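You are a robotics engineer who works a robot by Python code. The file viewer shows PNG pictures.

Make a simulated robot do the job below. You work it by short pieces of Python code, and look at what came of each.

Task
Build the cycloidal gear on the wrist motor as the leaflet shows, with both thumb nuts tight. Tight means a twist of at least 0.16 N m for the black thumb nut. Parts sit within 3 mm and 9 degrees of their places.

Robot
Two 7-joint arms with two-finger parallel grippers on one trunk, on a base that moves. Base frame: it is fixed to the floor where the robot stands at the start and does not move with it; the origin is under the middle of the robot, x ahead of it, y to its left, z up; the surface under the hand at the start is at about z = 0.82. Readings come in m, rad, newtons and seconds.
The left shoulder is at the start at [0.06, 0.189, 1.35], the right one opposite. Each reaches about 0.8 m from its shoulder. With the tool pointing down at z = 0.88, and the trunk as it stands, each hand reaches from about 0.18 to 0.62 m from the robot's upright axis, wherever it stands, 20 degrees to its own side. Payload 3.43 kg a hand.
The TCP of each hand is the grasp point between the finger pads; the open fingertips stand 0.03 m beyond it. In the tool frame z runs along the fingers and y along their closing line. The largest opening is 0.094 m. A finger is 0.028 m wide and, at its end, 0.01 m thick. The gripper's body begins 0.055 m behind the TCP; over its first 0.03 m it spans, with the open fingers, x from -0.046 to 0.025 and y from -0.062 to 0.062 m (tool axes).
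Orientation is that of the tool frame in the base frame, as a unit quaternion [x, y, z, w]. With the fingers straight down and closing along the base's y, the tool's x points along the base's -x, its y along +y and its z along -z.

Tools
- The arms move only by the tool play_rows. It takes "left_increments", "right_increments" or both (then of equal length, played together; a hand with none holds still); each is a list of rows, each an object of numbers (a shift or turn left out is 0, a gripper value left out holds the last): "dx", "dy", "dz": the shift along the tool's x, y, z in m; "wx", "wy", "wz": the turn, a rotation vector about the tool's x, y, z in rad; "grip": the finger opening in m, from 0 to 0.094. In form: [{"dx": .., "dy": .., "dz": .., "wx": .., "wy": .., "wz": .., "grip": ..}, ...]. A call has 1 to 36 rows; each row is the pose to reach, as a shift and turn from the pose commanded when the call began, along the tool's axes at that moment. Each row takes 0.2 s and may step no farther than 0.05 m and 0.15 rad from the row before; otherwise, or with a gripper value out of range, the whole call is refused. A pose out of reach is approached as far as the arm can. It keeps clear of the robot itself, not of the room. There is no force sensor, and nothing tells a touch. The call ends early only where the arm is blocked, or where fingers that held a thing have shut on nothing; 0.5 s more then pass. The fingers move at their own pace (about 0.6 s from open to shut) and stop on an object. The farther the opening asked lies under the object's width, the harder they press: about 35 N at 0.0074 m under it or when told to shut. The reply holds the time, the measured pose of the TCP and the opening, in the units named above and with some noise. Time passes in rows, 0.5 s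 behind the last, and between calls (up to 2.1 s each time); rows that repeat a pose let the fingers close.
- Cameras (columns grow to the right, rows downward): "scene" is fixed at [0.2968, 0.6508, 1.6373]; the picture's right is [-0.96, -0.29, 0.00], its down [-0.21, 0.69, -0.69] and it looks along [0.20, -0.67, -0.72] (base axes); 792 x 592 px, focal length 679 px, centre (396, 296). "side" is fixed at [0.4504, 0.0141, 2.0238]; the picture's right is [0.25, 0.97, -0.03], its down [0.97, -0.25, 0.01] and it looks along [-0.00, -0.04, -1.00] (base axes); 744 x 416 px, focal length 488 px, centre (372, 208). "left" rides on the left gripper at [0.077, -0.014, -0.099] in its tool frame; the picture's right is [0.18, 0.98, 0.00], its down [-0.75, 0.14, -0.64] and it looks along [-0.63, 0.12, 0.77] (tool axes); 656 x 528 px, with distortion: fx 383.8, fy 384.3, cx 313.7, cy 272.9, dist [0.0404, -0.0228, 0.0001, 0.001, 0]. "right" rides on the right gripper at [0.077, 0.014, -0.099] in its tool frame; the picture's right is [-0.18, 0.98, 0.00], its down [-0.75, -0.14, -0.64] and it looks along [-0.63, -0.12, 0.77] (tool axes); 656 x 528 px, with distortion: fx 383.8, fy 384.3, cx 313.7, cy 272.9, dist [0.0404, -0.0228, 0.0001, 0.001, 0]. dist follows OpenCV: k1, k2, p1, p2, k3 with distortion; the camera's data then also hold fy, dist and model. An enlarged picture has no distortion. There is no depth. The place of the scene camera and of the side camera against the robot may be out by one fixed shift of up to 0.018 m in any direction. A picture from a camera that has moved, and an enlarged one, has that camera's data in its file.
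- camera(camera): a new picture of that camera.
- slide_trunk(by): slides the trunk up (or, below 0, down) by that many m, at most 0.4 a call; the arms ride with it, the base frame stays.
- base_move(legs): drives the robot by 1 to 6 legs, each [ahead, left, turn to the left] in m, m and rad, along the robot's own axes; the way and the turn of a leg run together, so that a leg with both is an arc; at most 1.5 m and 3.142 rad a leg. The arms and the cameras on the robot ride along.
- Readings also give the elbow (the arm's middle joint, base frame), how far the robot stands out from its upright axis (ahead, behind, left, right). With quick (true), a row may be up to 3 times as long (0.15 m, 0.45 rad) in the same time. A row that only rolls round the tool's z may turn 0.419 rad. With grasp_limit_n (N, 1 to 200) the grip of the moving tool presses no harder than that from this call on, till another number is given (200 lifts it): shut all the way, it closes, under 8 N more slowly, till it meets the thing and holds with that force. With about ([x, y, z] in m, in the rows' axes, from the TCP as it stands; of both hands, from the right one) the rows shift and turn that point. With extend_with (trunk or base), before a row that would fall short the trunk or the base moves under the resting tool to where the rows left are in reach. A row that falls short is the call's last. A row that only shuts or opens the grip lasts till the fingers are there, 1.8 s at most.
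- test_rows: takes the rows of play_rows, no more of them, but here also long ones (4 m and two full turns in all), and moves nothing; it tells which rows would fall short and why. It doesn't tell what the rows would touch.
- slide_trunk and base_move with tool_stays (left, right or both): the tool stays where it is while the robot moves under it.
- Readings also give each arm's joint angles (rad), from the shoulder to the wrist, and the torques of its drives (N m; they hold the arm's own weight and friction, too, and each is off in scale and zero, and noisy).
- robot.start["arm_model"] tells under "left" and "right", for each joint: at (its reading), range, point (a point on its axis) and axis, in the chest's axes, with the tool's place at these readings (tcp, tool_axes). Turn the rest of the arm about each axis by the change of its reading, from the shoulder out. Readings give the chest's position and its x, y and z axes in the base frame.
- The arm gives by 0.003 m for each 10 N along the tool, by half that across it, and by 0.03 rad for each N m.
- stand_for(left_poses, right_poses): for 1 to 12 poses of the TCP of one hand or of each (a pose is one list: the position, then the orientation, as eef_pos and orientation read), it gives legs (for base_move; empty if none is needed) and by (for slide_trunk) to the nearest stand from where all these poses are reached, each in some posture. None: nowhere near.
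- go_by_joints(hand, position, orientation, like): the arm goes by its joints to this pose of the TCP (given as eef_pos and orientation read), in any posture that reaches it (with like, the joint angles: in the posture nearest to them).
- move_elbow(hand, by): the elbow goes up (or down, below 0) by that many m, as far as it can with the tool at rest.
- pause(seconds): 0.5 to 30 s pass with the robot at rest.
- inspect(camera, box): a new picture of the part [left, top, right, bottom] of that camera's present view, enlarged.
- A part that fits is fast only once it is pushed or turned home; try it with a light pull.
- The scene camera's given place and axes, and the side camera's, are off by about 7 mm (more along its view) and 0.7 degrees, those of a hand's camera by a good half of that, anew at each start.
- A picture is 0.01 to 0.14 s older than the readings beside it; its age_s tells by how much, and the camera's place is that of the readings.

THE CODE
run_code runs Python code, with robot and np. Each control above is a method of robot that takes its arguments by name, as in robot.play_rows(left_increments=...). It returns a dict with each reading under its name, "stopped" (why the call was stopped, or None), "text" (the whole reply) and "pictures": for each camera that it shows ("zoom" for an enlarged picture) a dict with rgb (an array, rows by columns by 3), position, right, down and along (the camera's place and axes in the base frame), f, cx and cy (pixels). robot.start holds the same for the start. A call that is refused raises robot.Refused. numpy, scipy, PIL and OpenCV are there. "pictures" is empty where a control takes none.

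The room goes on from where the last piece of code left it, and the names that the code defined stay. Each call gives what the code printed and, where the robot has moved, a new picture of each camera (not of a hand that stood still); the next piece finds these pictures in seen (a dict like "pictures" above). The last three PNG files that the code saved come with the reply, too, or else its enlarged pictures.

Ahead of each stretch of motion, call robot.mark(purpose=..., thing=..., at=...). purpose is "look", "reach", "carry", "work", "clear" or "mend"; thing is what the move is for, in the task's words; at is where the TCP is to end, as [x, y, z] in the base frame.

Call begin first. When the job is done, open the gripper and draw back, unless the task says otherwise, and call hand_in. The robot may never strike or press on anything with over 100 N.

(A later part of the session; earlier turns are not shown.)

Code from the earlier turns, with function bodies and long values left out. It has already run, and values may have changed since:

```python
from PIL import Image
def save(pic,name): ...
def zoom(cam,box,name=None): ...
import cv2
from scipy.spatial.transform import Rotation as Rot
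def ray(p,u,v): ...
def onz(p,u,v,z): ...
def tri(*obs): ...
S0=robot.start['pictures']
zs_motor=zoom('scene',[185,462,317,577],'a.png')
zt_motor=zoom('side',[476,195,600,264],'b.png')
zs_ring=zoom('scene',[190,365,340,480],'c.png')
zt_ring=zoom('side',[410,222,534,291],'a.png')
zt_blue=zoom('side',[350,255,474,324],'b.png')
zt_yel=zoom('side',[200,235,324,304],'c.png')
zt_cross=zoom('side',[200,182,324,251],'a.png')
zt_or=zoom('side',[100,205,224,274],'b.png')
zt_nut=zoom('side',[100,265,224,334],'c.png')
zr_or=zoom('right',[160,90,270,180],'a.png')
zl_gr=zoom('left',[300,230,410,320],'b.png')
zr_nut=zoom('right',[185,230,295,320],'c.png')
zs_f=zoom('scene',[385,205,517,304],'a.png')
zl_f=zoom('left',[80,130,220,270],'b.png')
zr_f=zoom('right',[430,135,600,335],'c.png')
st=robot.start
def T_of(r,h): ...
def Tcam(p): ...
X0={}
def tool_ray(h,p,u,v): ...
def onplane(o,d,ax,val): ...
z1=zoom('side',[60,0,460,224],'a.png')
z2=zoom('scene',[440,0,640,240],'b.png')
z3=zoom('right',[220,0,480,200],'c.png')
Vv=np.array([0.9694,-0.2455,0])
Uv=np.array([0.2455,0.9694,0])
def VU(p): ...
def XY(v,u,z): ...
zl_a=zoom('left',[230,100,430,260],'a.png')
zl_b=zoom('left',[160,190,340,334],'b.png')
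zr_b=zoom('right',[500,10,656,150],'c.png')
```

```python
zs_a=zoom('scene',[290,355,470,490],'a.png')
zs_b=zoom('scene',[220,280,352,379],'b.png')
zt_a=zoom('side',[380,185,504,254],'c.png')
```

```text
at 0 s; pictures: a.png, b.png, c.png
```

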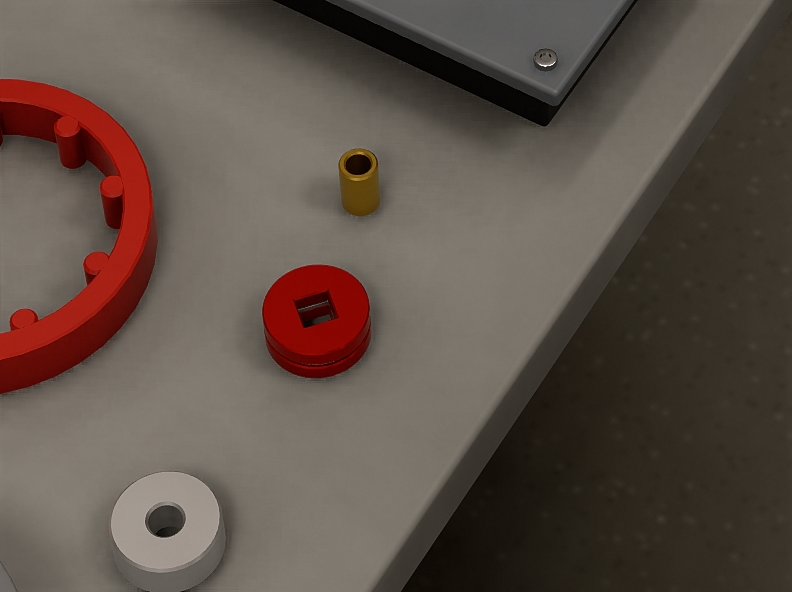

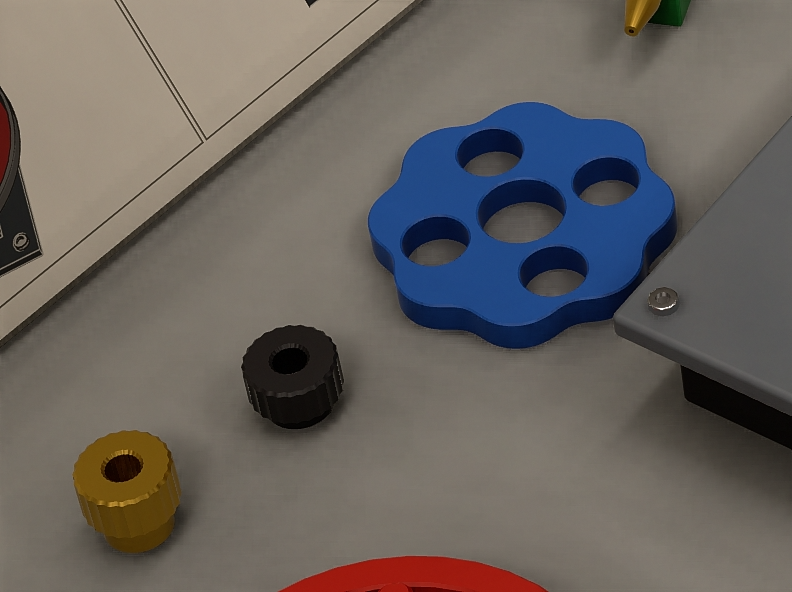

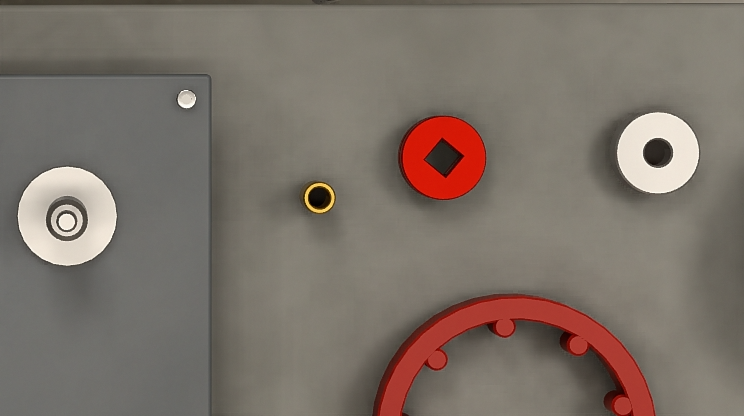

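```python
from scipy.optimize import least_squares
def tag(cam,*ps):
    for p in ps: p['cam']=cam
tag('scene',zs_motor,zs_ring,zs_f,z2,zs_a,zs_b,S0['scene']);tag('side',zt_motor,zt_ring,zt_blue,zt_yel,zt_cross,zt_or,zt_nut,z1,zt_a,S0['side'])
tag('left',zl_gr,zl_f,zl_a,zl_b,S0['left']);tag('right',zr_or,zr_nut,zr_f,z3,zr_b,S0['right'])
def zoom(cam,box,name=None):
    r=robot.inspect(camera=cam,box=[int(round(b)) for b in box])
    p=r['pictures']['zoom'];p['cam']=cam
    if name: save(p,name)
    return p
OBS={
'thr_far':[(zs_motor,343,66),(zt_motor,355,247)],'pl_right':[(zs_motor,468,160),(zt_motor,346,154)],'pl_left':[(zs_motor,253,210),(zt_motor,438,245)],'thr_near':[(zs_motor,361,258),(zt_motor,449,155)],
'green':[(zs_ring,96,481),(zt_ring,631,316),(zl_gr,443,352)],
'orange':[(zt_or,207,303),(zr_or,360,438)],'sl1':[(zt_or,171,181),(zr_or,259,141)],'nut2':[(zt_nut,224,268),(zr_nut,314,263)],
'sl2':[(zt_cross,123,311),(z3,610,331),(z2,297,477)],'sl3':[(zt_cross,575,132),(zs_f,649,350)],'sl4':[(zt_a,320,198),(zs_a,358,163),(zl_a,195,217)],
'red':[(zt_a,444,158),(zs_a,315,309),(zl_a,341,225)],'white':[(zt_a,658,153),(zs_a,165,520),(zl_a,543,307)],
'scr1':[(zt_a,186.5,99),(zs_a,545,58),(zl_a,80,71)],'scr2':[(zt_blue,366.5,49),(zs_b,664,298),(zl_b,203,148),(zl_f,574,377)],'scr3':[(zt_cross,643.5,117.5),(zs_f,623,367)],
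'nut1':[(zt_blue,486.5,256),(zs_b,290,360),(zl_b,276,320)],'brass':[(zt_blue,620,285),(zs_b,123,467),(zl_b,391,386)],
'blue':[(zt_blue,291,212),(zs_b,522,210),(zl_b,93,215),(zl_f,460,446)],'broll':[(zs_ring,151,135),(zl_b,528,404)],
'tube':[(zt_or,489,36),(z3,597,217)],
'cr1':[(zt_cross,333,181),(zr_b,350,212),(zs_f,616,143)],'cr2':[(zt_cross,413,157),(zr_b,519,174),(zs_f,731,160)],'cr3':[(zt_cross,437,237),(zr_b,479,337),(zs_f,713,232)],'cr4':[(zt_cross,357,261),(zr_b,321,371),(zs_f,599,215)],
'fs1':[(zt_or,287,155),(z3,83,258)],'fs2':[(zt_or,433,155),(z3,258,273),(z2,370,410)],'fs3':[(zt_or,432,5),(z3,275,69),(z2,440,431)],
'post':[(zt_a,66,221),(zl_f,455,140),(zs_f,275,349)],'post2':[(zt_yel,667,148),(zs_f,173,172)],
}
CAMS=['scene','side','left','right']
DELTA={c:np.zeros(6) for c in CAMS}
def dT(d):
    T=np.eye(4);T[:3,:3]=Rot.from_rotvec(d[3:]).as_matrix();T[:3,3]=d[:3];return T
def TC(p,D=None):
    if 'T0' not in p: p['T0']=Tcam(p)
    return p['T0']@dT((D or DELTA)[p['cam']])
def projc(p,q):
    q=np.atleast_2d(q);x=q[:,0]/q[:,2];y=q[:,1]/q[:,2]
    if p.get('dist') is not None:
        k1,k2,p1,p2,k3=p['dist'];r2=x*x+y*y;s=1+k1*r2+k2*r2**2
        x,y=x*s+2*p1*x*y+p2*(r2+2*x*x),y*s+p1*(r2+2*y*y)+2*p2*x*y
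    return np.c_[p['f']*x+p['cx'],p.get('fy',p['f'])*y+p['cy']]
def proj(p,P,T=None):
    T=TC(p) if T is None else T
    return projc(p,(np.atleast_2d(P)-T[:3,3])@T[:3,:3])
def ray(p,u,v):
    if p.get('dist') is not None:
        K=np.array([[p['f'],0,p['cx']],[0,p.get('fy',p['f']),p['cy']],[0,0,1]])
        x,y=cv2.undistortPoints(np.array([[[u,v]]],float),K,np.array(p['dist'],float)).ravel()
    else:
        x=(u-p['cx'])/p['f']; y=(v-p['cy'])/p.get('fy',p['f'])
    T=TC(p);d=T[:3,:3]@np.array([x,y,1]);return T[:3,3],d/np.linalg.norm(d)
XN={}
for h,s in(('left',1),('right',-1)):
    R=np.array([[.1836*s,.983,0],[-.7535,.141*s,-.642],[-.631,.118*s,.7667]]).T
    u,_,vt=np.linalg.svd(R);T=np.eye(4);T[:3,:3]=u@vt;T[:3,3]=[.077,-.014*s,-.099];XN[h]=T
TOOLOBS=[(zl_f,441,87,[.014,-.0475,.03]),(zl_f,451,325,[-.0135,-.0475,.03]),(zr_f,177,52,[.014,.0475,.03]),(zr_f,166,235,[-.0135,.0475,.03]),(zr_nut,168,160,[-.0135,-.0475,.03])]
names=list(OBS)
P0=np.array([tri(*OBS[n])[0] for n in names])
def res(x):
    D={c:x[6*i:6*i+6] for i,c in enumerate(CAMS)};P=x[24:].reshape(-1,3);r=[]
    for n,Pi in zip(names,P):
        for p,u,v in OBS[n]: r+=list((proj(p,Pi,TC(p,D))[0]-[u,v])/1.0)
    for p,u,v,q in TOOLOBS:
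        r+=list((proj(p,np.array(q),XN[p['cam']]@dT(D[p['cam']]))[0]-[u,v])/(p['f']*0.001/0.15))
    for c in CAMS:
        s=[.012]*3+[.012]*3 if c in('scene','side') else [.003]*3+[.006]*3
        r+=list(D[c]/s)
    zs=[P[names.index(n)][2] for n in('sl1','sl2','sl3','sl4')];r+=list((zs-np.mean(zs))/.0002)
    zs=[P[names.index(n)][2] for n in('scr1','scr2','scr3')];r+=list((zs-np.mean(zs))/.0002)
    r.append((P[names.index('nut1')][2]-P[names.index('nut2')][2])/.0002)
    return np.array(r)
sol=least_squares(res,np.r_[np.zeros(24),P0.ravel()],x_scale=.001,loss='soft_l1')
print(np.sqrt(np.mean(sol.fun**2)),np.abs(sol.fun).max())
for i,c in enumerate(CAMS): DELTA[c]=sol.x[6*i:6*i+6];print(c,DELTA[c])
PT=dict(zip(names,sol.x[24:].reshape(-1,3)))
for n in names: print(n,PT[n],VU(PT[n]))
print(sol.fun[-45:])
```

```text
15.114258721536507 117.21830095041813
scene [ 0.009   0.017   0.0005  0.0187 -0.0231  0.013 ]
side [ 0.0024 -0.0018 -0.0069 -0.01   -0.0093 -0.0083]
left [ 0.001   0.0074 -0.0143  0.0098  0.0321  0.005 ]
right [-0.0002  0.0014  0.0073  0.0133 -0.0109 -0.0279]
thr_far [0.6084 0.3124 0.8997] [0.5131 0.4522 0.8997]
pl_right [0.5745 0.3206 0.8876] [0.4782 0.4518 0.8876]
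pl_left [0.6168 0.3464 0.8877] [0.5129 0.4872 0.8877]
thr_near [0.5827 0.355  0.8994] [0.4777 0.4872 0.8994]
green [0.6999 0.2651 0.8208] [0.6134 0.4288 0.8208]
orange [ 0.4317 -0.6564  0.8176] [ 0.5797 -0.5304  0.8176]
sl1 [ 0.3787 -0.6525  0.8289] [ 0.5273 -0.5395  0.8289]
nut2 [ 0.5667 -0.6779  0.8272] [ 0.7157 -0.518   0.8272]
sl2 [ 0.4308 -0.4226  0.8289] [ 0.5214 -0.3039  0.8289]
sl3 [ 0.4029 -0.2201  0.8289] [ 0.4446 -0.1145  0.8289]
sl4 [0.5175 0.1015 0.8289] [0.4767 0.2254 0.8289]
red [0.5141 0.1553 0.8211] [0.4603 0.2767 0.8211]
white [0.5323 0.2409 0.8226] [0.4568 0.3642 0.8226]
scr1 [0.4653 0.0575 0.8505] [0.437  0.1699 0.8505]
scr2 [0.6101 0.0209 0.8506] [0.5862 0.1701 0.8506]
scr3 [ 0.4051 -0.1872  0.8505] [ 0.4387 -0.082   0.8505]
nut1 [0.7065 0.0499 0.8272] [0.6726 0.2218 0.8272]
brass [0.7288 0.1    0.8338] [0.682  0.2758 0.8338]
blue [ 0.6722 -0.0244  0.8189] [0.6576 0.1414 0.8189]
broll [0.7378 0.1606 0.8245] [0.6758 0.3368 0.8245]
tube [ 0.3606 -0.4584  0.9369] [ 0.4621 -0.3559  0.9369]
cr1 [ 0.3982 -0.3281  0.817 ] [ 0.4666 -0.2203  0.817 ]
cr2 [ 0.3938 -0.3011  0.8297] [ 0.4557 -0.1952  0.8297]
cr3 [ 0.4315 -0.2902  0.8134] [ 0.4896 -0.1753  0.8134]
cr4 [ 0.4364 -0.3173  0.7979] [ 0.501  -0.2005  0.7979]
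fs1 [ 0.3785 -0.6082  0.8151] [ 0.5163 -0.4967  0.8151]
fs2 [ 0.3934 -0.5459  0.8176] [ 0.5154 -0.4326  0.8176]
fs3 [ 0.3321 -0.5306  0.818 ] [ 0.4522 -0.4328  0.818 ]
post [0.4543 0.0113 1.0104] [0.4376 0.1225 1.0104]
post2 [ 0.5427 -0.2073  0.8748] [ 0.577  -0.0678  0.8748]
[-0.0581 -0.048  -0.0012  0.6139  0.0092 -0.1479 -0.6738  0.2111  0.4214  0.1177  0.7562 -0.6441 -0.1478  0.7486  1.4186  0.0432  1.556  -1.9269
  1.0801  0.1987 -0.1528 -0.5762 -0.8338 -0.7779 -0.6925  0.318   2.4752 -4.7611  1.6289  5.3472  0.8407 -0.0642  0.4773  2.4337  2.2208 -1.8111
 -4.6475  0.0787  0.1694 -0.1751 -0.073  -0.1858  0.2806 -0.0948  0.0351]
at 0 s; pictures: none, as the robot has not moved
```

```python
OBS['cr1'][2]=(zs_f,731,160);OBS['cr2'][2]=(zs_f,713,232);OBS['cr3'][2]=(zs_f,599,215);OBS['cr4'][2]=(zs_f,616,143);OBS['post']=OBS['post'][:2]
DELTA={c:np.zeros(6) for c in CAMS}
P0=np.array([tri(*OBS[n])[0] for n in names])
sol=least_squares(res,np.r_[np.zeros(24),P0.ravel()],x_scale=.001)
print(np.sqrt(np.mean(sol.fun**2)),np.abs(sol.fun).max())
for i,c in enumerate(CAMS): DELTA[c]=sol.x[6*i:6*i+6];print(c,DELTA[c])
PT=dict(zip(names,sol.x[24:].reshape(-1,3)))
for n in names: print(n,PT[n],VU(PT[n]),np.round(np.concatenate([proj(p,PT[n])[0]-[u,v] for p,u,v in OBS[n]]),1))
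print(sol.fun[-42:])
print(np.sqrt(np.diag(np.linalg.inv(sol.jac.T@sol.jac)))[:27])
```

```text
0.45783348374497035 1.9096636415721528
scene [-0.002  -0.0037  0.0196  0.0108 -0.0127  0.0156]
side [-0.0022  0.0104  0.0094 -0.0044 -0.0109  0.0031]
left [ 0.0028  0.003  -0.0055 -0.0056  0.0044  0.0063]
right [-0.0023  0.0006  0.0057  0.0064 -0.0017 -0.0105]
thr_far [0.6131 0.2959 0.908 ] [0.5217 0.4373 0.908 ] [-0. -0. -0. -0.]
pl_right [0.5798 0.3042 0.8963] [0.4874 0.4373 0.8963] [-0.  -0.  -0.  -0.1]
pl_left [0.6217 0.3291 0.896 ] [0.5219 0.4717 0.896 ] [0.3 0.  0.3 0.4]
thr_near [0.5883 0.3378 0.9078] [0.4874 0.4719 0.9078] [0. 0. 0. 0.]
green [0.7028 0.248  0.8275] [0.6204 0.4129 0.8275] [ 0.3 -0.2  0.3  0.8  0.4 -0.3]
orange [ 0.4287 -0.6499  0.8274] [ 0.5751 -0.5248  0.8274] [ 0.2 -0.2 -0.1  0.1]
sl1 [ 0.3767 -0.6455  0.8389] [ 0.5237 -0.5332  0.8389] [-0. -0.  0.  0.]
nut2 [ 0.5608 -0.6724  0.8362] [ 0.7088 -0.5142  0.8362] [ 0.   0.4  0.  -0.2]
sl2 [ 0.4307 -0.4212  0.8389] [ 0.5209 -0.3026  0.8389] [ 0.   0.9  0.3 -0.4  0.9 -0.5]
sl3 [ 0.4055 -0.2229  0.8389] [ 0.4479 -0.1165  0.8389] [-0.6 -0.7 -0.6  0.2]
sl4 [0.5209 0.0907 0.8389] [0.4827 0.2159 0.8389] [-0.5 -0.3 -0.2  0.1  0.2  0.2]
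red [0.5182 0.1434 0.8315] [0.4671 0.2662 0.8315] [-0.2 -0.   0.1  0.1  0.   0.3]
white [0.5373 0.2262 0.8312] [0.4653 0.3512 0.8312] [-0.4 -0.   0.1  0.2  0.2  0.4]
scr1 [0.4693 0.0484 0.8606] [0.4431 0.1621 0.8606] [-0.1  0.   0.2 -0.8  0.7  0.1]
scr2 [0.6103 0.0122 0.8607] [0.5886 0.1617 0.8607] [-0.2 -0.3 -0.3  0.6 -0.2  0.1 -0.3  0.1]
scr3 [ 0.4081 -0.1905  0.8607] [ 0.4424 -0.0845  0.8607] [-0.1  0.1 -0.   0.1]
nut1 [0.7059 0.0384 0.8362] [0.6748 0.2105 0.8362] [-0.1 -0.4 -0.2 -0.3  0.1 -0. ]
brass [0.7286 0.0869 0.842 ] [0.685  0.2631 0.842 ] [ 0.1 -0.5 -0.3  0.  -0.5 -0. ]
blue [ 0.6714 -0.0337  0.8285] [0.6591 0.1322 0.8285] [-0.   0.1  0.1  0.1  0.1 -0.2 -0.1  0.3]
broll [0.7386 0.1457 0.8321] [0.6803 0.3226 0.8321] [-0.1 -0.1  0.1 -0.1]
tube [ 0.3614 -0.457   0.9406] [ 0.4625 -0.3543  0.9406] [ 0.  -0.2 -0.   0.1]
cr1 [ 0.3997 -0.3272  0.8265] [ 0.4677 -0.219   0.8265] [ 0.1 -0.5 -0.1 -0.3 -0.7 -0.4]
cr2 [ 0.3984 -0.2926  0.8265] [ 0.4581 -0.1858  0.8265] [-0.  -0.3  0.   0.6  0.6  0.4]
cr3 [ 0.4329 -0.2913  0.8266] [ 0.4911 -0.1761  0.8266] [-0.   0.2  0.  -0.3 -0.2 -0.1]
cr4 [ 0.4345 -0.3257  0.8266] [ 0.5011 -0.2091  0.8266] [ 0.5  0.7 -0.1 -0.3  0.3 -0.3]
fs1 [ 0.3773 -0.6025  0.8248] [ 0.5137 -0.4915  0.8248] [ 0.3 -0.5 -0.3  0.4]
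fs2 [ 0.3927 -0.542   0.8266] [ 0.5137 -0.429   0.8266] [-0.2 -0.2  0.1  0.  -0.4  0.2]
fs3 [ 0.3327 -0.5265  0.827 ] [ 0.4518 -0.4287  0.827 ] [-0.3  0.3  0.2  0.2  0.9  0.6]
post [ 0.502  -0.0081  0.9197] [0.4886 0.1154 0.9197] [ 0.9  0.2 -0.5 -0.3]
post2 [ 0.5429 -0.2116  0.8835] [ 0.5782 -0.0719  0.8835] [0.  0.1 0.1 0. ]
[ 0.0534 -0.2956 -0.004   0.1076 -0.1965  0.1218 -0.0789 -0.0106  0.2012  0.4386 -0.1639 -0.3087  1.6322  0.9009 -1.0609  1.298  -0.1865  0.8705
  0.7867 -0.3633 -0.9058  0.2595  0.9339  1.0039 -1.8371 -0.9366  0.7381  1.0579 -0.7826  0.1851  1.9097  1.075  -0.275  -1.7419 -0.0039 -0.1112
  0.0998  0.0153 -0.2796  0.2122  0.0674 -0.1106]
[0.0027 0.0026 0.0039 0.0025 0.0025 0.0026 0.0034 0.004  0.0034 0.0038 0.0031 0.0024 0.0009 0.001  0.0018 0.0033 0.0031 0.0022 0.0009 0.0008 0.0014
 0.0038 0.004  0.0023 0.0019 0.002  0.0016]
at 0 s; pictures: none, as the robot has not moved
```

```python
AM=robot.start['arm_model']
def fk(h,q,pts=False):
    m=AM[h];T=np.eye(4);P=[]
    for i in range(7):
        a=np.array(m['axis'][i]);a=a/np.linalg.norm(a);p=np.array(m['point'][i])
        P.append(T[:3,:3]@p+T[:3,3])
        R=Rot.from_rotvec(a*(q[i]-m['at'][i])).as_matrix();E=np.eye(4);E[:3,:3]=R;E[:3,3]=p-R@p;T=T@E
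    M=np.eye(4);u,_,vt=np.linalg.svd(np.array(m['tool_axes']).T);M[:3,:3]=u@vt;M[:3,3]=m['tcp']
    return (T@M,np.array(P)) if pts else T@M
def ik(h,T,q0,w=0.003):
    lo,hi=np.array(AM[h]['range']).T
    def f(q):
        F=fk(h,q);return np.r_[F[:3,3]-T[:3,3],.3*Rot.from_matrix(F[:3,:3].T@T[:3,:3]).as_rotvec(),w*(q-q0)]
    s=least_squares(f,np.clip(q0,lo+.02,hi-.02),bounds=(lo+.01,hi-.01));return s.x,np.linalg.norm(s.fun[:6])
TA=np.arctan2(Vv[1],Vv[0])
RD=np.diag([-1.,1,-1])
def Rz(a): return Rot.from_rotvec([0,0,a]).as_matrix()
def Ra(adeg): return Rz(np.radians(adeg)+TA)@RD
def pose(p,R):
    T=np.eye(4);T[:3,:3]=Ra(R) if np.isscalar(R) else R;T[:3,3]=p;return T
def yaw_a(T): return np.degrees(np.arctan2(-T[1,0],-T[0,0])-TA)
def chest(v,u): return pose(XY(v,u,1.349),np.eye(3))
print('dome',VU(tri((z2,449,222),(z3,130,350))[0]),'flow base',VU((PT['fs1']+PT['fs3'])/2))
print('hose',VU(tri((S0['right'],115,60),(z2,478,310))[0]),VU(onz(z3,0,167,.845)))
print('leaflet corners',VU(onz(zt_nut,298,281,.823)),VU(tri((S0['scene'],319,253),(S0['side'],344,318))[0]),VU(tri((S0['scene'],126,413),(S0['side'],516,337))[0]))
print('leaflet pt',VU(tri((S0['scene'],233,151),(S0['side'],356,399))[0]))
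print('bin',VU(tri((zt_nut,286,211),(zr_nut,473,220))[0]),VU(onz(zt_or,286,307,.85)))
PT['yel']=onz(zt_yel,314,226,.8285);PT['ring']=onz(zt_ring,338,212,.839);PT['cross']=sum(PT['cr%d'%i] for i in(1,2,3,4))/4
for n in('yel','ring','cross'):print(n,VU(PT[n]))
q0=np.array(AM['right']['at'])
for stand,L in [((.167,0),[('sl1',14),('orange',0)]),((.167,-.13),[('nut2',0)]),((.167,.26),[('sl2',0),('sl3',0),('sl4',0),('yel',0),('green',30),('pl_left',45),('blue',0)])]:
    for n,a in L:
        p=PT[n]+[0,0,.02];T=np.linalg.inv(chest(*stand))@pose(p,a);print(n,*ik('right',T,q0))
MOT=(PT['thr_far']+PT['thr_near']+PT['pl_left']+PT['pl_right'])/4;MOT[2]=.888;print(VU(MOT))
def left_park(az,dist,el,tilt):
    az=np.radians(az);el=np.radians(el)
    d=Rz(az+TA)@np.array([np.cos(el),0,-np.sin(el)]);c=MOT-dist*d
    R=Rz(az+TA-np.radians(5))@Rot.from_rotvec([0,-np.radians(tilt),0]).as_matrix()@RD
    return pose(c-R@XN['left'][:3,3],R)
for az in(-15,-25,-35,-45):
    TL=left_park(az,.34,13,55);q,e=ik('left',np.linalg.inv(chest(.167,.26))@TL,np.array([1.2,.9,.6,1.9,-1.2,-.9,0]))
    pp=dict(S0['left']);print(az,VU(TL[:3,3]),q,e,proj(pp,MOT,TL@XN['left']),fk('left',q,True)[1][[3,5]])
```

```text
dome [ 0.4836 -0.4599  0.9883] flow base [ 0.4827 -0.4601  0.8259]
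hose [ 0.4869 -0.6001  0.8371] [ 0.482  -0.5141  0.845 ]
leaflet corners [ 0.7168 -0.4898  0.823 ] [ 0.7289 -0.0005  0.8286] [0.7715 0.4152 0.8266]
leaflet pt [0.8443 0.0424 1.0274]
bin [ 0.6817 -0.4796  0.8526] [ 0.5743 -0.4796  0.85  ]
yel [ 0.617  -0.2274  0.8285]
ring [0.5772 0.2945 0.839 ]
cross [ 0.4795 -0.1975  0.8266]
sl1 [ 1.2119  1.4182  0.4651  0.8114 -0.0023  0.4487 -1.2061] 6.554476599109067e-05
orange [ 1.1117  1.5861  0.3197  0.6764 -0.0013  0.5612 -0.8625] 0.00010619977814577601
nut2 [ 0.7069  1.6538  0.229   0.6097  0.0004  0.6509 -0.4591] 0.00015540725375159042
sl2 [ 1.2526  1.5172  0.3622  0.7207 -0.0019  0.5433 -1.0028] 8.868811858345573e-05
sl3 [ 1.1132  1.0212  0.9722  1.2429  0.0085 -0.0926 -0.8736] 4.9531549990859154e-05
sl4 [-0.2754  0.7817  1.4844  0.875   0.6983  0.0026 -0.1748] 0.00017773146805371317
yel [ 0.9926  1.5922  0.3104  0.6703 -0.0008  0.5706 -0.7439] 0.00011008421338724342
green [-0.4915  1.6088  0.2937  0.6574  0.0041  0.5822  0.2125] 0.0001533623462753695
pl_left [-0.7347  1.215   0.5204  0.9264  0.0052  0.4801  0.1927] 0.00011931238091404289
blue [0.1475 1.2911 0.6366 0.9567 0.0063 0.2589 0.0945] 0.00014552276180007762
[0.5046 0.4545 0.888 ]
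-15 [0.3071 0.5106 0.9708] [ 1.57    1.079   0.9987  1.7702 -1.5354 -0.7441 -0.916 ] 9.07698898290879e-05 [[319.8231 151.2939]] [[ 0.0583  0.4526 -0.0326]
 [ 0.0586  0.3031 -0.2606]]
-25 [0.3198 0.544  0.9708] [ 1.3375  1.0955  0.8048  1.7876 -1.6552 -0.7821 -0.6852] 4.734614681523972e-05 [[319.8231 151.2939]] [[ 0.1228  0.4633 -0.0117]
 [ 0.0976  0.355  -0.2606]]
-35 [0.3382 0.5748 0.9708] [ 1.178   1.1274  0.635   1.7525 -1.8381 -0.8059 -0.4441] 3.5353357218479384e-05 [[319.8231 151.2939]] [[ 0.17    0.4611  0.0038]
 [ 0.1451  0.3993 -0.2606]]
-45 [0.3616 0.6018 0.9708] [ 1.0475  1.1697  0.5025  1.6639 -2.0372 -0.8588 -0.2119] 5.1014386197984044e-05 [[319.8231 151.2939]] [[ 0.2082  0.4511  0.0114]
 [ 0.1995  0.4348 -0.2606]]
at 0 s; pictures: none, as the robot has not moved
```

```python
LOG=[]
def cam(c,name=None):
    p=robot.camera(camera=c)['pictures'][c];p['cam']=c
    if name: save(p,name)
    return p
def tool(h='right',p=None): return Tcam(p if p is not None else cam(h))@np.linalg.inv(XN[h])
def report(r,h='right'):
    T=tool(h);LOG.append((h,{k:v for k,v in r.items() if k!='pictures'},T@XN[h],tool('left')@XN['left']))
    Tr=T_of(r,h)
    print('t',r['t'],'stop',r['stopped'],'VU',VU(T[:3,3]),'a %.2f'%yaw_a(T),'zaxis',VU(T[:3,2])[:2],'read-cam',(Tr[:3,3]-T[:3,3]),'w',r[h+'_gripper_width'])
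    print('  q',r[h+'_joint angles'],'tq',r[h+'_joint torques'],'base',r['robot x, y, heading'],r['chest position'])
    return T
def rows_from(T0,Ts,grips=None):
    rows=[]
    for i,T in enumerate(Ts):
        D=np.linalg.inv(T0)@T;w=Rot.from_matrix(D[:3,:3]).as_rotvec()
        row=dict(zip(('dx','dy','dz','wx','wy','wz'),map(float,np.r_[D[:3,3],w])))
        if grips is not None and grips[i] is not None: row['grip']=float(grips[i])
        rows.append(row)
    return rows
def path(T0,via,T1,step=.04,blend=.05,rot=(0,1),acc=.012,wstep=.2):
    P=[T0[:3,3]]+[np.array(v,float) for v in via]+[T1[:3,3]];pts=[P[0]]
    for i in range(1,len(P)-1):
        a,b,c=P[i-1],P[i],P[i+1];la=np.linalg.norm(a-b);lc=np.linalg.norm(c-b)
        A=b+(a-b)/la*min(blend,la*.5);C=b+(c-b)/lc*min(blend,lc*.5)
        pts+=[(1-t)**2*A+2*t*(1-t)*b+t*t*C for t in np.linspace(0,1,15)]
    pts=np.array(pts+[P[-1]]);s=np.r_[0,np.cumsum(np.linalg.norm(np.diff(pts,axis=0),axis=1))];L=s[-1]
    w=Rot.from_matrix(T0[:3,:3].T@T1[:3,:3]).as_rotvec()
    for n in range(2,37):
        k=np.arange(n);v=np.minimum(np.minimum(k+.6,n-k-.4)*acc,step)
        if v.sum()<L and n<36: continue
        f=np.cumsum(v)/v.sum();g=np.clip((f-rot[0])/(rot[1]-rot[0]),0,1)
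        if np.max(np.diff(np.r_[0,g]))*np.linalg.norm(w)<=min(wstep,.145): break
    return [pose(np.array([np.interp(fi*L,s,pts[:,j]) for j in range(3)]),T0[:3,:3]@Rot.from_rotvec(w*gi).as_matrix()) for fi,gi in zip(f,g)]
def go(T1,via=(),h='right',grip=None,gat=0,test=False,limit=None,**kw):
    T0=tool(h);Ts=path(T0,via,T1,**kw);g=[None]*len(Ts)
    if grip is not None: g[min(int(gat*len(Ts)),len(Ts)-1)]=grip
    a={h+'_increments':rows_from(T0,Ts,g)}
    if test: return robot.test_rows(**a)['text']
    if limit: a['grasp_limit_n']=limit
    r=robot.play_rows(**a);report(r,h);return r
def grip(w,limit=None,h='right',n=1):
    a={h+'_increments':[{'grip':float(w)}]*n}
    if limit: a['grasp_limit_n']=limit
    r=robot.play_rows(**a);report(r,h);return r
def mark(purpose,thing,at): robot.mark(purpose=purpose,thing=thing,at=[float(x) for x in at])
def look(c,P,size=None,name=None,mm=None):
    p=cam(c);u,v=proj(p,P)[0];H,W=p['rgb'].shape[:2]
    if mm: size=max(W/6,mm/1000*p['f']/((P-TC(p)[:3,3])@TC(p)[:3,2]))
    w=size or W/6;hh=w*H/W;u=np.clip(u,w/2,W-w/2);v=np.clip(v,hh/2,H-hh/2)
    return zoom(c,[u-w/2,v-hh/2,u+w/2,v+hh/2],name)
BASE=np.zeros(3)
def stand(v,u):
    global BASE
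    d=Rz(-BASE[2])@(XY(v,u,0)-[BASE[0],BASE[1],0])
    r=robot.base_move(legs=[[float(d[0]),float(d[1]),0.0]]);BASE=np.array(r['robot x, y, heading']);report(r);return r
mark('reach','sleeve',PT['sl1']+[0,0,.02])
r=stand(.167,0.0);print(r['text'])
```

```text
t 2.0 stop None VU [ 0.6515 -0.4342  1.0934] a 14.27 zaxis [-0.0044  0.0018] read-cam [-0.001  0.     0.   ] w 0.0941
  q [0.862, 0.702, 0.545, 1.218, 0.0, 0.679, -0.862] tq [0.85, -15.41, -9.48, -4.04, 0.06, 0.1, -0.14] base [0.1638, -0.04, -0.002] [0.1663, -0.0429, 1.3512]
t: 2.0
left_eef_pos: [0.5677, 0.0496, 1.1537]
left_orientation: [0.0, 1.0, 0.001, -0.002]
left_gripper_width: 0.0939
left_joint angles: [-0.276, 0.459, 0.281, 1.932, 0.0, 0.469, 0.276]
left_joint torques: [0.19, -12.17, -8.08, -2.15, -0.03, 0.0, 0.03]
left_elbow: [0.4162, 0.0944, 1.5849]
right_eef_pos: [0.5239, -0.5808, 1.0934]
right_orientation: [0.0, 1.0, 0.001, -0.001]
right_gripper_width: 0.0941
right_joint angles: [0.862, 0.702, 0.545, 1.218, 0.0, 0.679, -0.862]
right_joint torques: [0.85, -15.41, -9.48, -4.04, 0.06, 0.1, -0.14]
right_elbow: [0.3927, -0.4306, 1.488]
trunk travel left (down, up): [-0.922, 0.068]
robot x, y, heading: [0.1638, -0.04, -0.002]
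stands out: [0.457, 0.261, 0.268, 0.603]
chest position: [0.1663, -0.0429, 1.3512]
chest axes: [[1.0, 0.0, -0.0032], [0.0, 1.0, 0.0017], [0.0032, -0.0017, 1.0]]
at 2 s; pictures: scene, right, left, side
```

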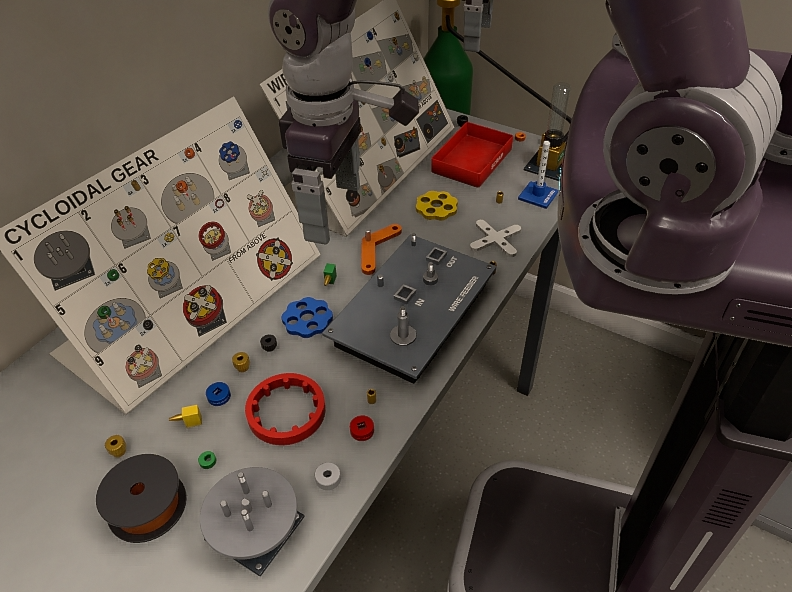

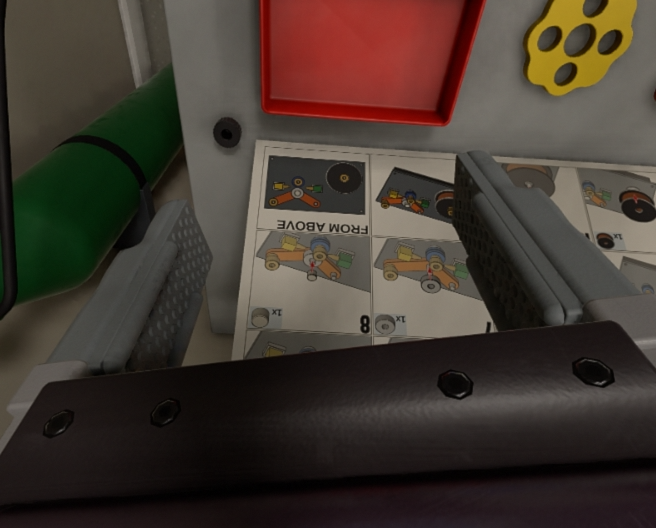

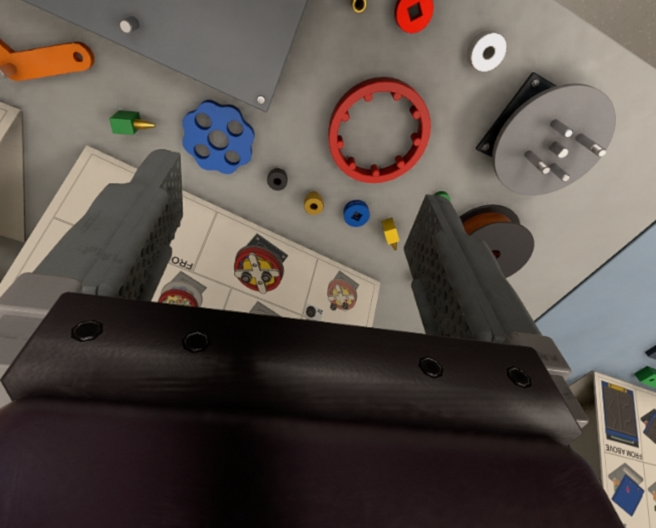

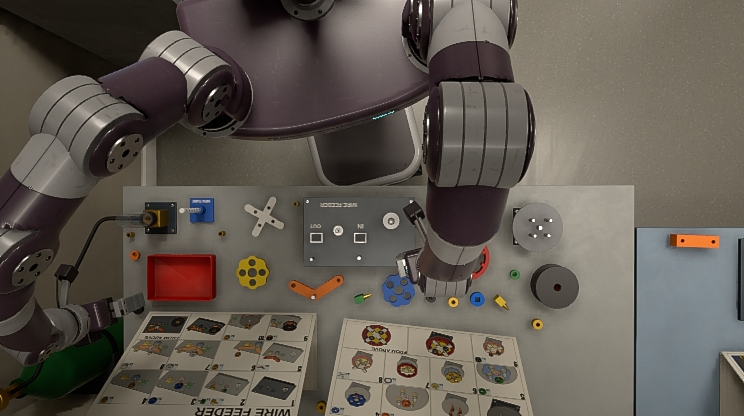

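```python
from scipy.ndimage import map_coordinates,gaussian_filter
def prep(p,sig=1.0):
    k='g%.1f'%sig
    if k not in p: p[k]=gaussian_filter(np.sqrt(p['rgb'].astype(float)+4)*16,(sig,sig,0))
    return p[k]
def samp(G,uv):
    return np.stack([map_coordinates(G[...,c],[uv[...,1]-.5,uv[...,0]-.5],order=1,mode='nearest') for c in range(3)],-1)
def circ(C,r,n=72,R=None,arc=(0,360)):
    t=np.radians(np.linspace(arc[0],arc[1],n,endpoint=False));d=np.c_[np.cos(t),np.sin(t),0*t]
    if R is not None: d=d@R.T
    return C+r*d,d
def normals(p,P,N,T=None,up=np.array([0,0,1.])):
    a=proj(p,P,T);t=proj(p,P+1e-4*np.cross(up,N),T)-a;n=np.c_[t[:,1],-t[:,0]];n/=np.linalg.norm(n,axis=1)[:,None]
    s=np.sign(np.sum(n*(proj(p,P+1e-4*N,T)-a),1));return a,n*s[:,None]
def strength(G,uv,n,pol,h=1.):
    d=samp(G,uv+h*n)-samp(G,uv-h*n)
    if pol is None or (np.isscalar(pol) and pol==0): return np.linalg.norm(d,axis=-1)
    return d@(np.ones(3)*pol/1.732 if np.isscalar(pol) else np.array(pol))
def coarse(p,a,n,S,pol):
    best=np.zeros(2)
    for rad,stp,sig in((S,2.,1.5),(2,.5,1.)):
        g=np.arange(-rad,rad+.01,stp);sh=np.array(np.meshgrid(g,g)).reshape(2,-1).T+best
        s=strength(prep(p,sig),a[None]+sh[:,None],n[None],pol,sig);best=sh[np.argmax((np.sign(s)*np.sqrt(np.abs(s))).sum(1))]
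    return best
def edges(p,a,n,w,pol,sig=1.):
    o=np.arange(-w,w+.01,.1);s=strength(prep(p,sig),a[:,None]+o[None,:,None]*n[:,None],n[:,None],pol,.7)
    i=s.argmax(1);m=s.max(1);H,W=p['rgb'].shape[:2];e=a+o[i][:,None]*n
    ok=(i>0)&(i<len(o)-1)&(m>1.5)&(e[:,0]>2)&(e[:,0]<W-2)&(e[:,1]>2)&(e[:,1]<H-2)
    return e,ok,m
def ov(p,pts,col=(255,0,255)):
    if 'ov' not in p: p['ov']=np.ascontiguousarray((255*(p['rgb']/255.)**.7).astype(np.uint8))
    for u,v in np.atleast_2d(pts):
        if 0<=u<p['ov'].shape[1] and 0<=v<p['ov'].shape[0]: p['ov'][int(v),int(u)]=col
def show(p,name):
    ov(p,np.zeros((0,2)));Image.fromarray(p['ov']).save(name)
def fitc(p,C,r,S=25,pol=0,w=3,arc=(0,360),fixr=False,quiet=False,lab=''):
    C=np.array(C,float);P,N=circ(C,r,48,arc=arc);a,n=normals(p,P,N)
    if S: sh=coarse(p,a,n,S,pol);C=onz(p,*(proj(p,C)[0]+sh),C[2])
    x=np.array([C[0],C[1],r])
    for it in range(3):
        P,N=circ(np.r_[x[:2],C[2]],x[2],90,arc=arc);a,n=normals(p,P,N);e,ok,m=edges(p,a,n,w if it==0 else min(w,2),pol)
        if ok.sum()<10: print('fit failed',lab);break
        f=lambda y:np.sum((proj(p,circ(np.r_[y[:2],C[2]],r if fixr else y[2],90,arc=arc)[0])-e)*n,1)[ok]
        s=least_squares(f,x,x_scale=1e-3,loss='cauchy',f_scale=.4);x=s.x
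    Cn=np.r_[x[:2],C[2]];ov(p,proj(p,circ(Cn,x[2],40,arc=arc)[0]));uv=proj(p,Cn)[0];ov(p,uv)
    if not quiet and ok.sum()>=10: print(lab,'VU',np.round(VU(Cn)*1000,2),'r %.2f n %d res %.2f'%(x[2]*1000,ok.sum(),np.median(np.abs(s.fun))),np.round(uv,1))
    return Cn,x[2],uv
PINS=['thr_far','pl_right','pl_left','thr_near']
zl_m=look('left',MOT,name='a.png')
for p in(zs_motor,zt_motor,zl_m):
    for n in PINS: fitc(p,PT[n],.0028,S=20,pol=-1,lab=p['cam']+' '+n)
show(zl_m,'a.png');show(zs_motor,'b.png')
zl_blue=look('left',PT['blue'],name='c.png')
fitc(zl_blue,PT['blue'],.0115)
zl_ring=look('left',PT['ring'],size=140)
zr_yel=look('right',PT['yel'],size=150)
zs_yel=look('scene',PT['yel']);zs_cross=look('scene',PT['cross']);zs_or=look('scene',PT['orange'])
zl_w=look('left',PT['white']);fitc(zl_w,PT['white'],.0158,pol=-1,w=5);fitc(zl_a,PT['white'],.0158,pol=-1,w=5)
```

```text
scene thr_far VU [521.94 437.21 908.  ] r 2.98 n 90 res 0.10 [342.4  65.1]
scene pl_right VU [487.16 437.4  896.27] r 3.01 n 90 res 0.10 [468.4 160.9]
scene pl_left VU [522.03 471.82 895.98] r 3.00 n 90 res 0.10 [252.5 210.3]
scene thr_near VU [487.48 471.85 907.76] r 3.00 n 90 res 0.12 [360.9 257.7]
side thr_far VU [521.93 437.3  908.  ] r 3.01 n 90 res 0.10 [354.9 247.7]
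side pl_right VU [487.38 437.26 896.27] r 3.03 n 90 res 0.10 [345.9 153.9]
side pl_left VU [522.05 471.85 895.98] r 3.02 n 90 res 0.10 [438.7 245.7]
side thr_near VU [487.43 471.95 907.76] r 3.00 n 90 res 0.10 [449.2 155. ]
left thr_far VU [522.1  435.75 908.  ] r 3.00 n 90 res 0.10 [222.9 361.9]
left pl_right VU [487.67 435.49 896.27] r 3.02 n 90 res 0.10 [354.  142.9]
left pl_left VU [522.12 470.19 895.98] r 3.00 n 90 res 0.10 [339.9 408.8]
left thr_near VU [487.6  470.26 907.76] r 2.99 n 90 res 0.10 [551.2 260.2]
 VU [660.35 132.11 828.51] r 11.66 n 78 res 0.10 [324.5 270.5]
 VU [466.   350.23 831.19] r 16.17 n 90 res 0.10 [319.2 262.1]
 VU [465.7  351.64 831.19] r 16.22 n 90 res 0.10 [543.6 308.6]
at 2 s; pictures: a.png, b.png, c.png
```

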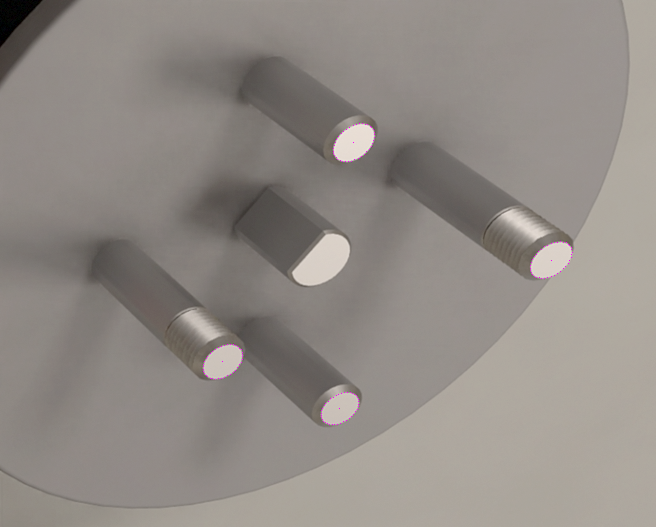

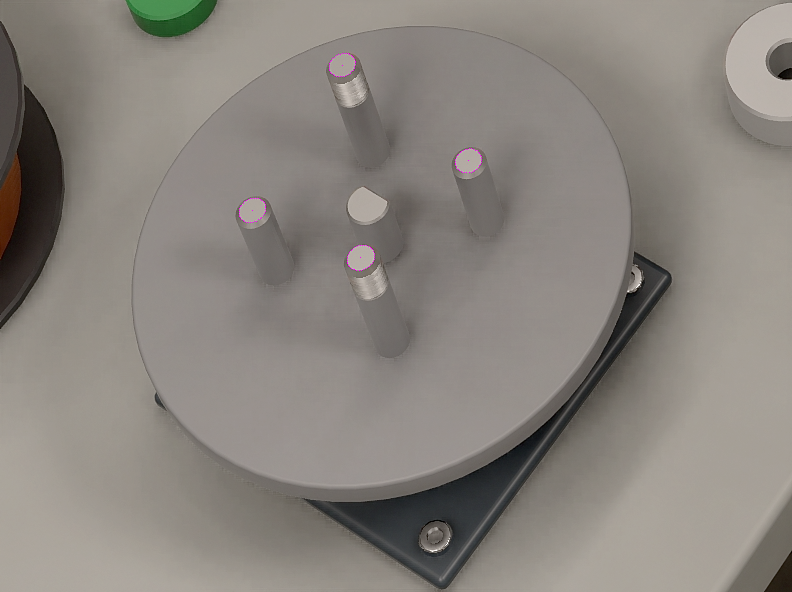

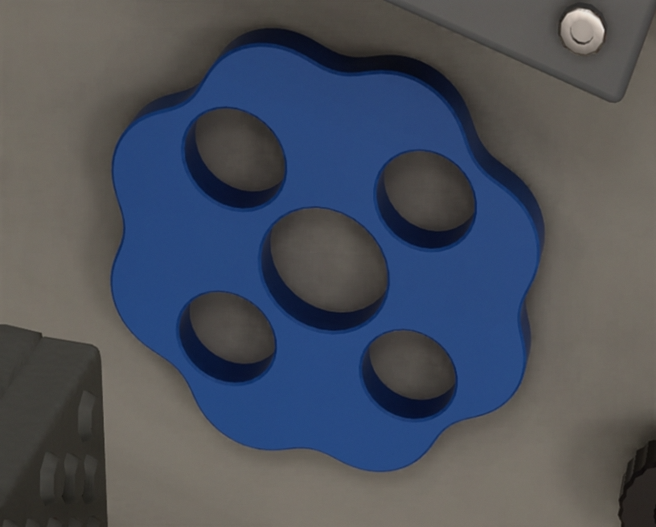

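```python
def XT(h): return XN[h]@dT(DELTA[h])
def tray(p,u,v):
    o,d=ray(p,u,v);T=np.linalg.inv(tool(p['cam'],p));return T[:3,:3]@o+T[:3,3],T[:3,:3]@d
p=cam('right')
for u,v in[(48,381),(617,322),(30,370),(655,305)]: print(onplane(*tray(p,u,v),2,-.055),onplane(*tray(p,u,v),0,.022))
TLf=tool('left')
z=look('scene',TLf[:3,3]+[0,0,.1],size=330,name='a.png')
def toolpts(T,pts): return np.array(pts)@T[:3,:3].T+T[:3,3]
box=[[x,y,zz] for x in(-.025,.025) for y in np.linspace(-.045,.045,19) for zz in(-.055,)]
ov(z,proj(z,toolpts(TLf,box)),(0,255,0));ov(z,proj(z,toolpts(TLf,circ(np.array([0,0,-.12]),.04)[0])),(0,255,0));ov(z,proj(z,toolpts(TLf,circ(np.array([0,0,-.205]),.045)[0])),(0,255,0));show(z,'a.png')
z=look('side',tool()[:3,3]+[0,0,.07],size=200,name='b.png')
```

```text
[ 0.0248 -0.0452 -0.055 ] [ 0.022  -0.0485 -0.0527]
[ 0.0242  0.047  -0.055 ] [ 0.022   0.0486 -0.0532]
[ 0.0282 -0.0463 -0.055 ] [ 0.022  -0.0542 -0.0495]
[ 0.027   0.0511 -0.055 ] [ 0.022   0.0554 -0.0507]
at 2 s; pictures: a.png, b.png
```

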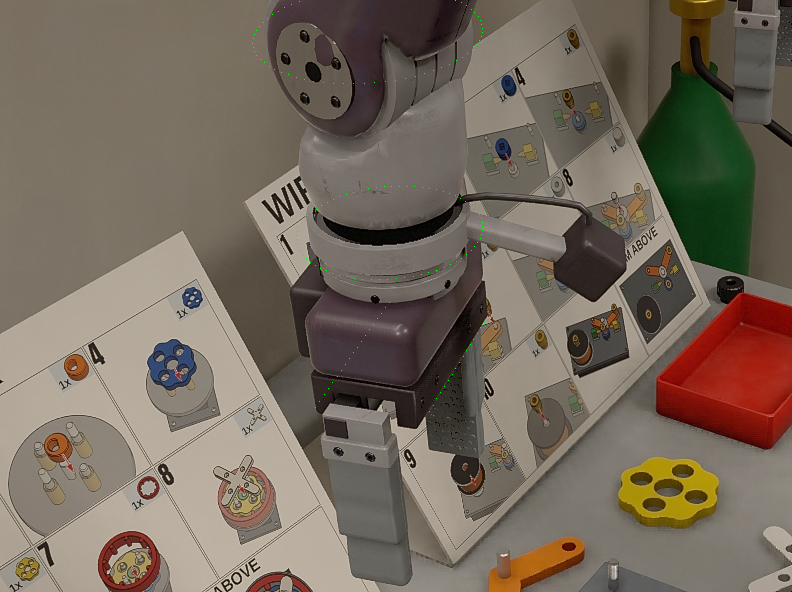

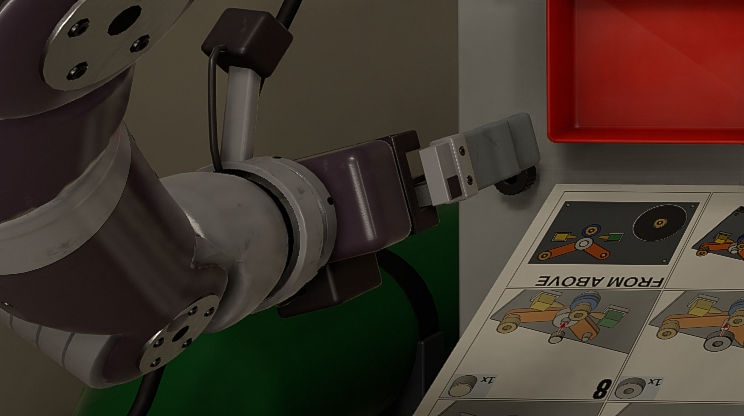

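```python
def at(P,z): return np.array([P[0],P[1],z])
r=go(pose(at(PT['sl1'],.905),22),via=[at(PT['sl1'],1.06)],grip=.036,blend=.05,rot=(0,.5))
zr1=look('right',PT['sl1'],size=130,name='a.png');zr1o=look('right',PT['orange'],size=130,name='b.png')
fitc(zr1,PT['sl1']-[0,0,.0005],.0043,S=50,pol=1);fitc(zr_or,PT['sl1']-[0,0,.0005],.0043,pol=1);show(zr1,'a.png')
```

```text
t 5.3 stop None VU [ 0.5215 -0.533   0.9075] a 21.90 zaxis [ 0.0035 -0.0014] read-cam [-0.0013 -0.0003 -0.0009] w 0.0363
  q [1.22, 1.187, 0.574, 0.953, 0.005, 0.424, -1.36] tq [0.19, -15.91, -8.95, -3.27, 0.01, 0.22, -0.04] base [0.1637, -0.0399, -0.002] [0.164, -0.0425, 1.3503]
 VU [ 524.73 -533.4   838.42] r 4.32 n 74 res 0.40 [325.1 269.1]
 VU [ 523.82 -533.29  838.42] r 4.30 n 81 res 0.34 [259.4 140.9]
at 5 s; pictures: scene, right, side, b.png, a.png
```

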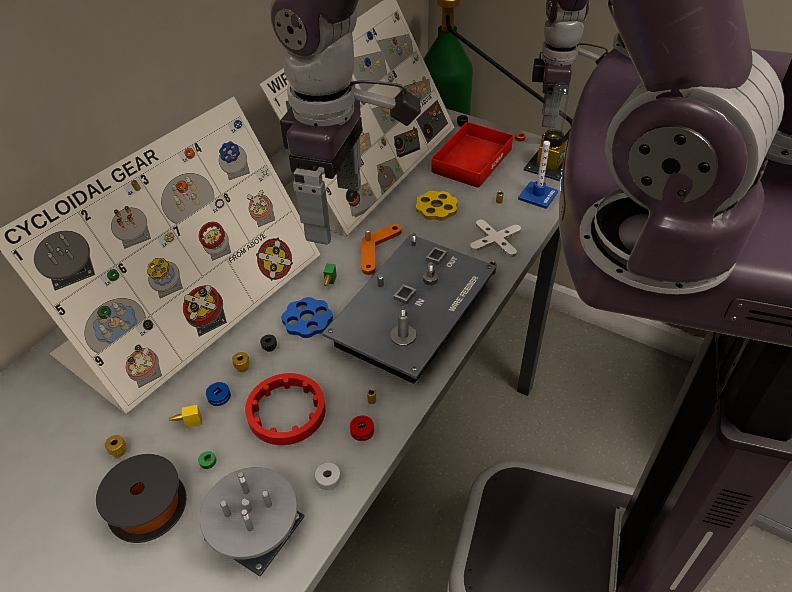

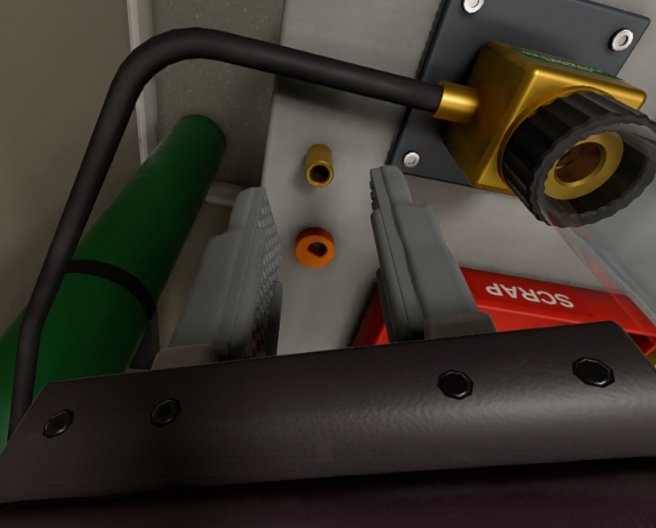

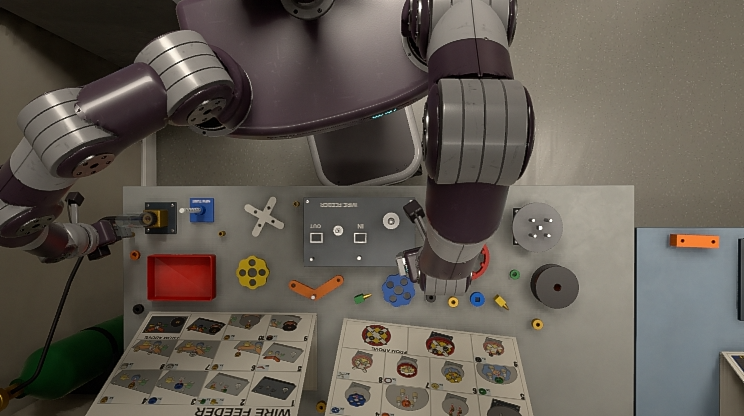

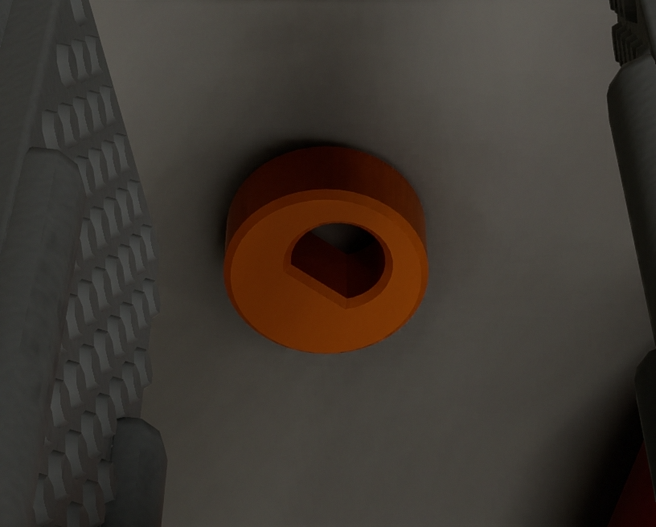

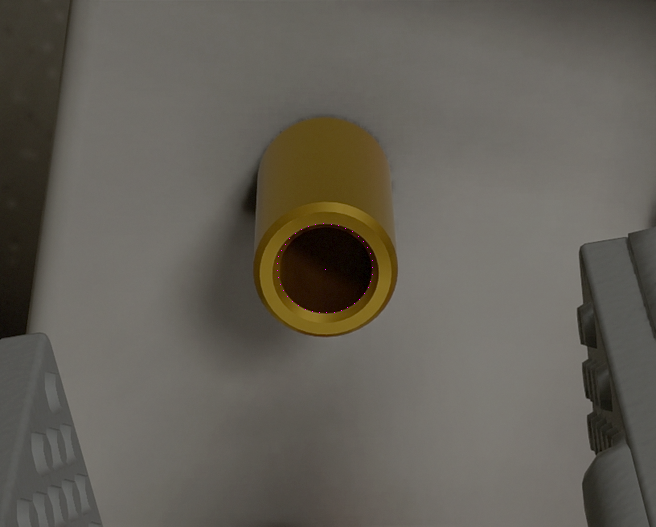

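```python
for l in LOG: print(l[3][:3,3],l[3][:3,2],l[1]['left_eef_pos'],l[1]['chest position'],l[1]['chest axes'][2],l[1]['left_joint angles'])
def crop(p,uv,half,k=4,src='ov'):
    ov(p,np.zeros((0,2)));u,v=map(int,uv);im=Image.fromarray(p[src].astype(np.uint8)).crop((u-half,v-half,u+half,v+half));return im.resize((2*half*k,2*half*k),Image.BICUBIC)
zr1=look('right',PT['sl1']+[0,0,-.005])
C,_,_=fitc(zr1,PT['sl1']-[0,0,.0005],.0043,S=50,pol=1)
fitc(zr1,C,.0065,S=0,pol=[-.6,-.3,.7],w=4,arc=(-80,100))
for hgt in(.019,.020,.021): fitc(zr1,C-[0,0,hgt],.0065,S=0,pol=[-.6,-.3,.7],w=6,arc=(110,260),fixr=True)
crop(zr1,proj(zr1,C-[0,0,.008])[0],150,2).save('a.png')
zfa=zoom('right',[205,170,315,258]);zfb=zoom('right',[335,150,445,238])
T=tool()
for z,s in((zfa,-1),(zfb,1)):
    for y in(.01815,.02815):
        ov(z,proj(z,toolpts(T,[[x,s*y,.03] for x in np.linspace(-.014,.014,57)]+[[.014,s*y,zz] for zz in np.linspace(0,.03,61)])),(0,255,0))
show(zfa,'b.png');show(zfb,'c.png')
```

```text
[0.4916 0.0354 1.2534] [ 0.6285  0.1196 -0.7686] [0.5677, 0.0496, 1.1537] [0.1663, -0.0429, 1.3512] [0.0032, -0.0017, 1.0] [-0.276, 0.459, 0.281, 1.932, 0.0, 0.469, 0.276]
[0.4886 0.0366 1.2546] [ 0.6296  0.1192 -0.7677] [0.565, 0.0497, 1.1553] [0.164, -0.0425, 1.3503] [0.0011, -0.0017, 1.0] [-0.274, 0.459, 0.283, 1.932, 0.0, 0.469, 0.274]
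 VU [ 524.73 -533.38  838.42] r 4.33 n 68 res 0.42 [321.5 297.6]
 VU [ 524.88 -533.37  838.42] r 6.51 n 90 res 0.11 [321.3 299.4]
 VU [ 524.68 -533.47  819.42] r 6.50 n 90 res 0.11 [320.2 194.6]
 VU [ 525.05 -533.4   818.42] r 6.50 n 90 res 0.18 [320.2 194.1]
 VU [ 525.43 -533.32  817.42] r 6.50 n 90 res 0.26 [320.1 193.6]
at 5 s; pictures: a.png, b.png, c.png
```

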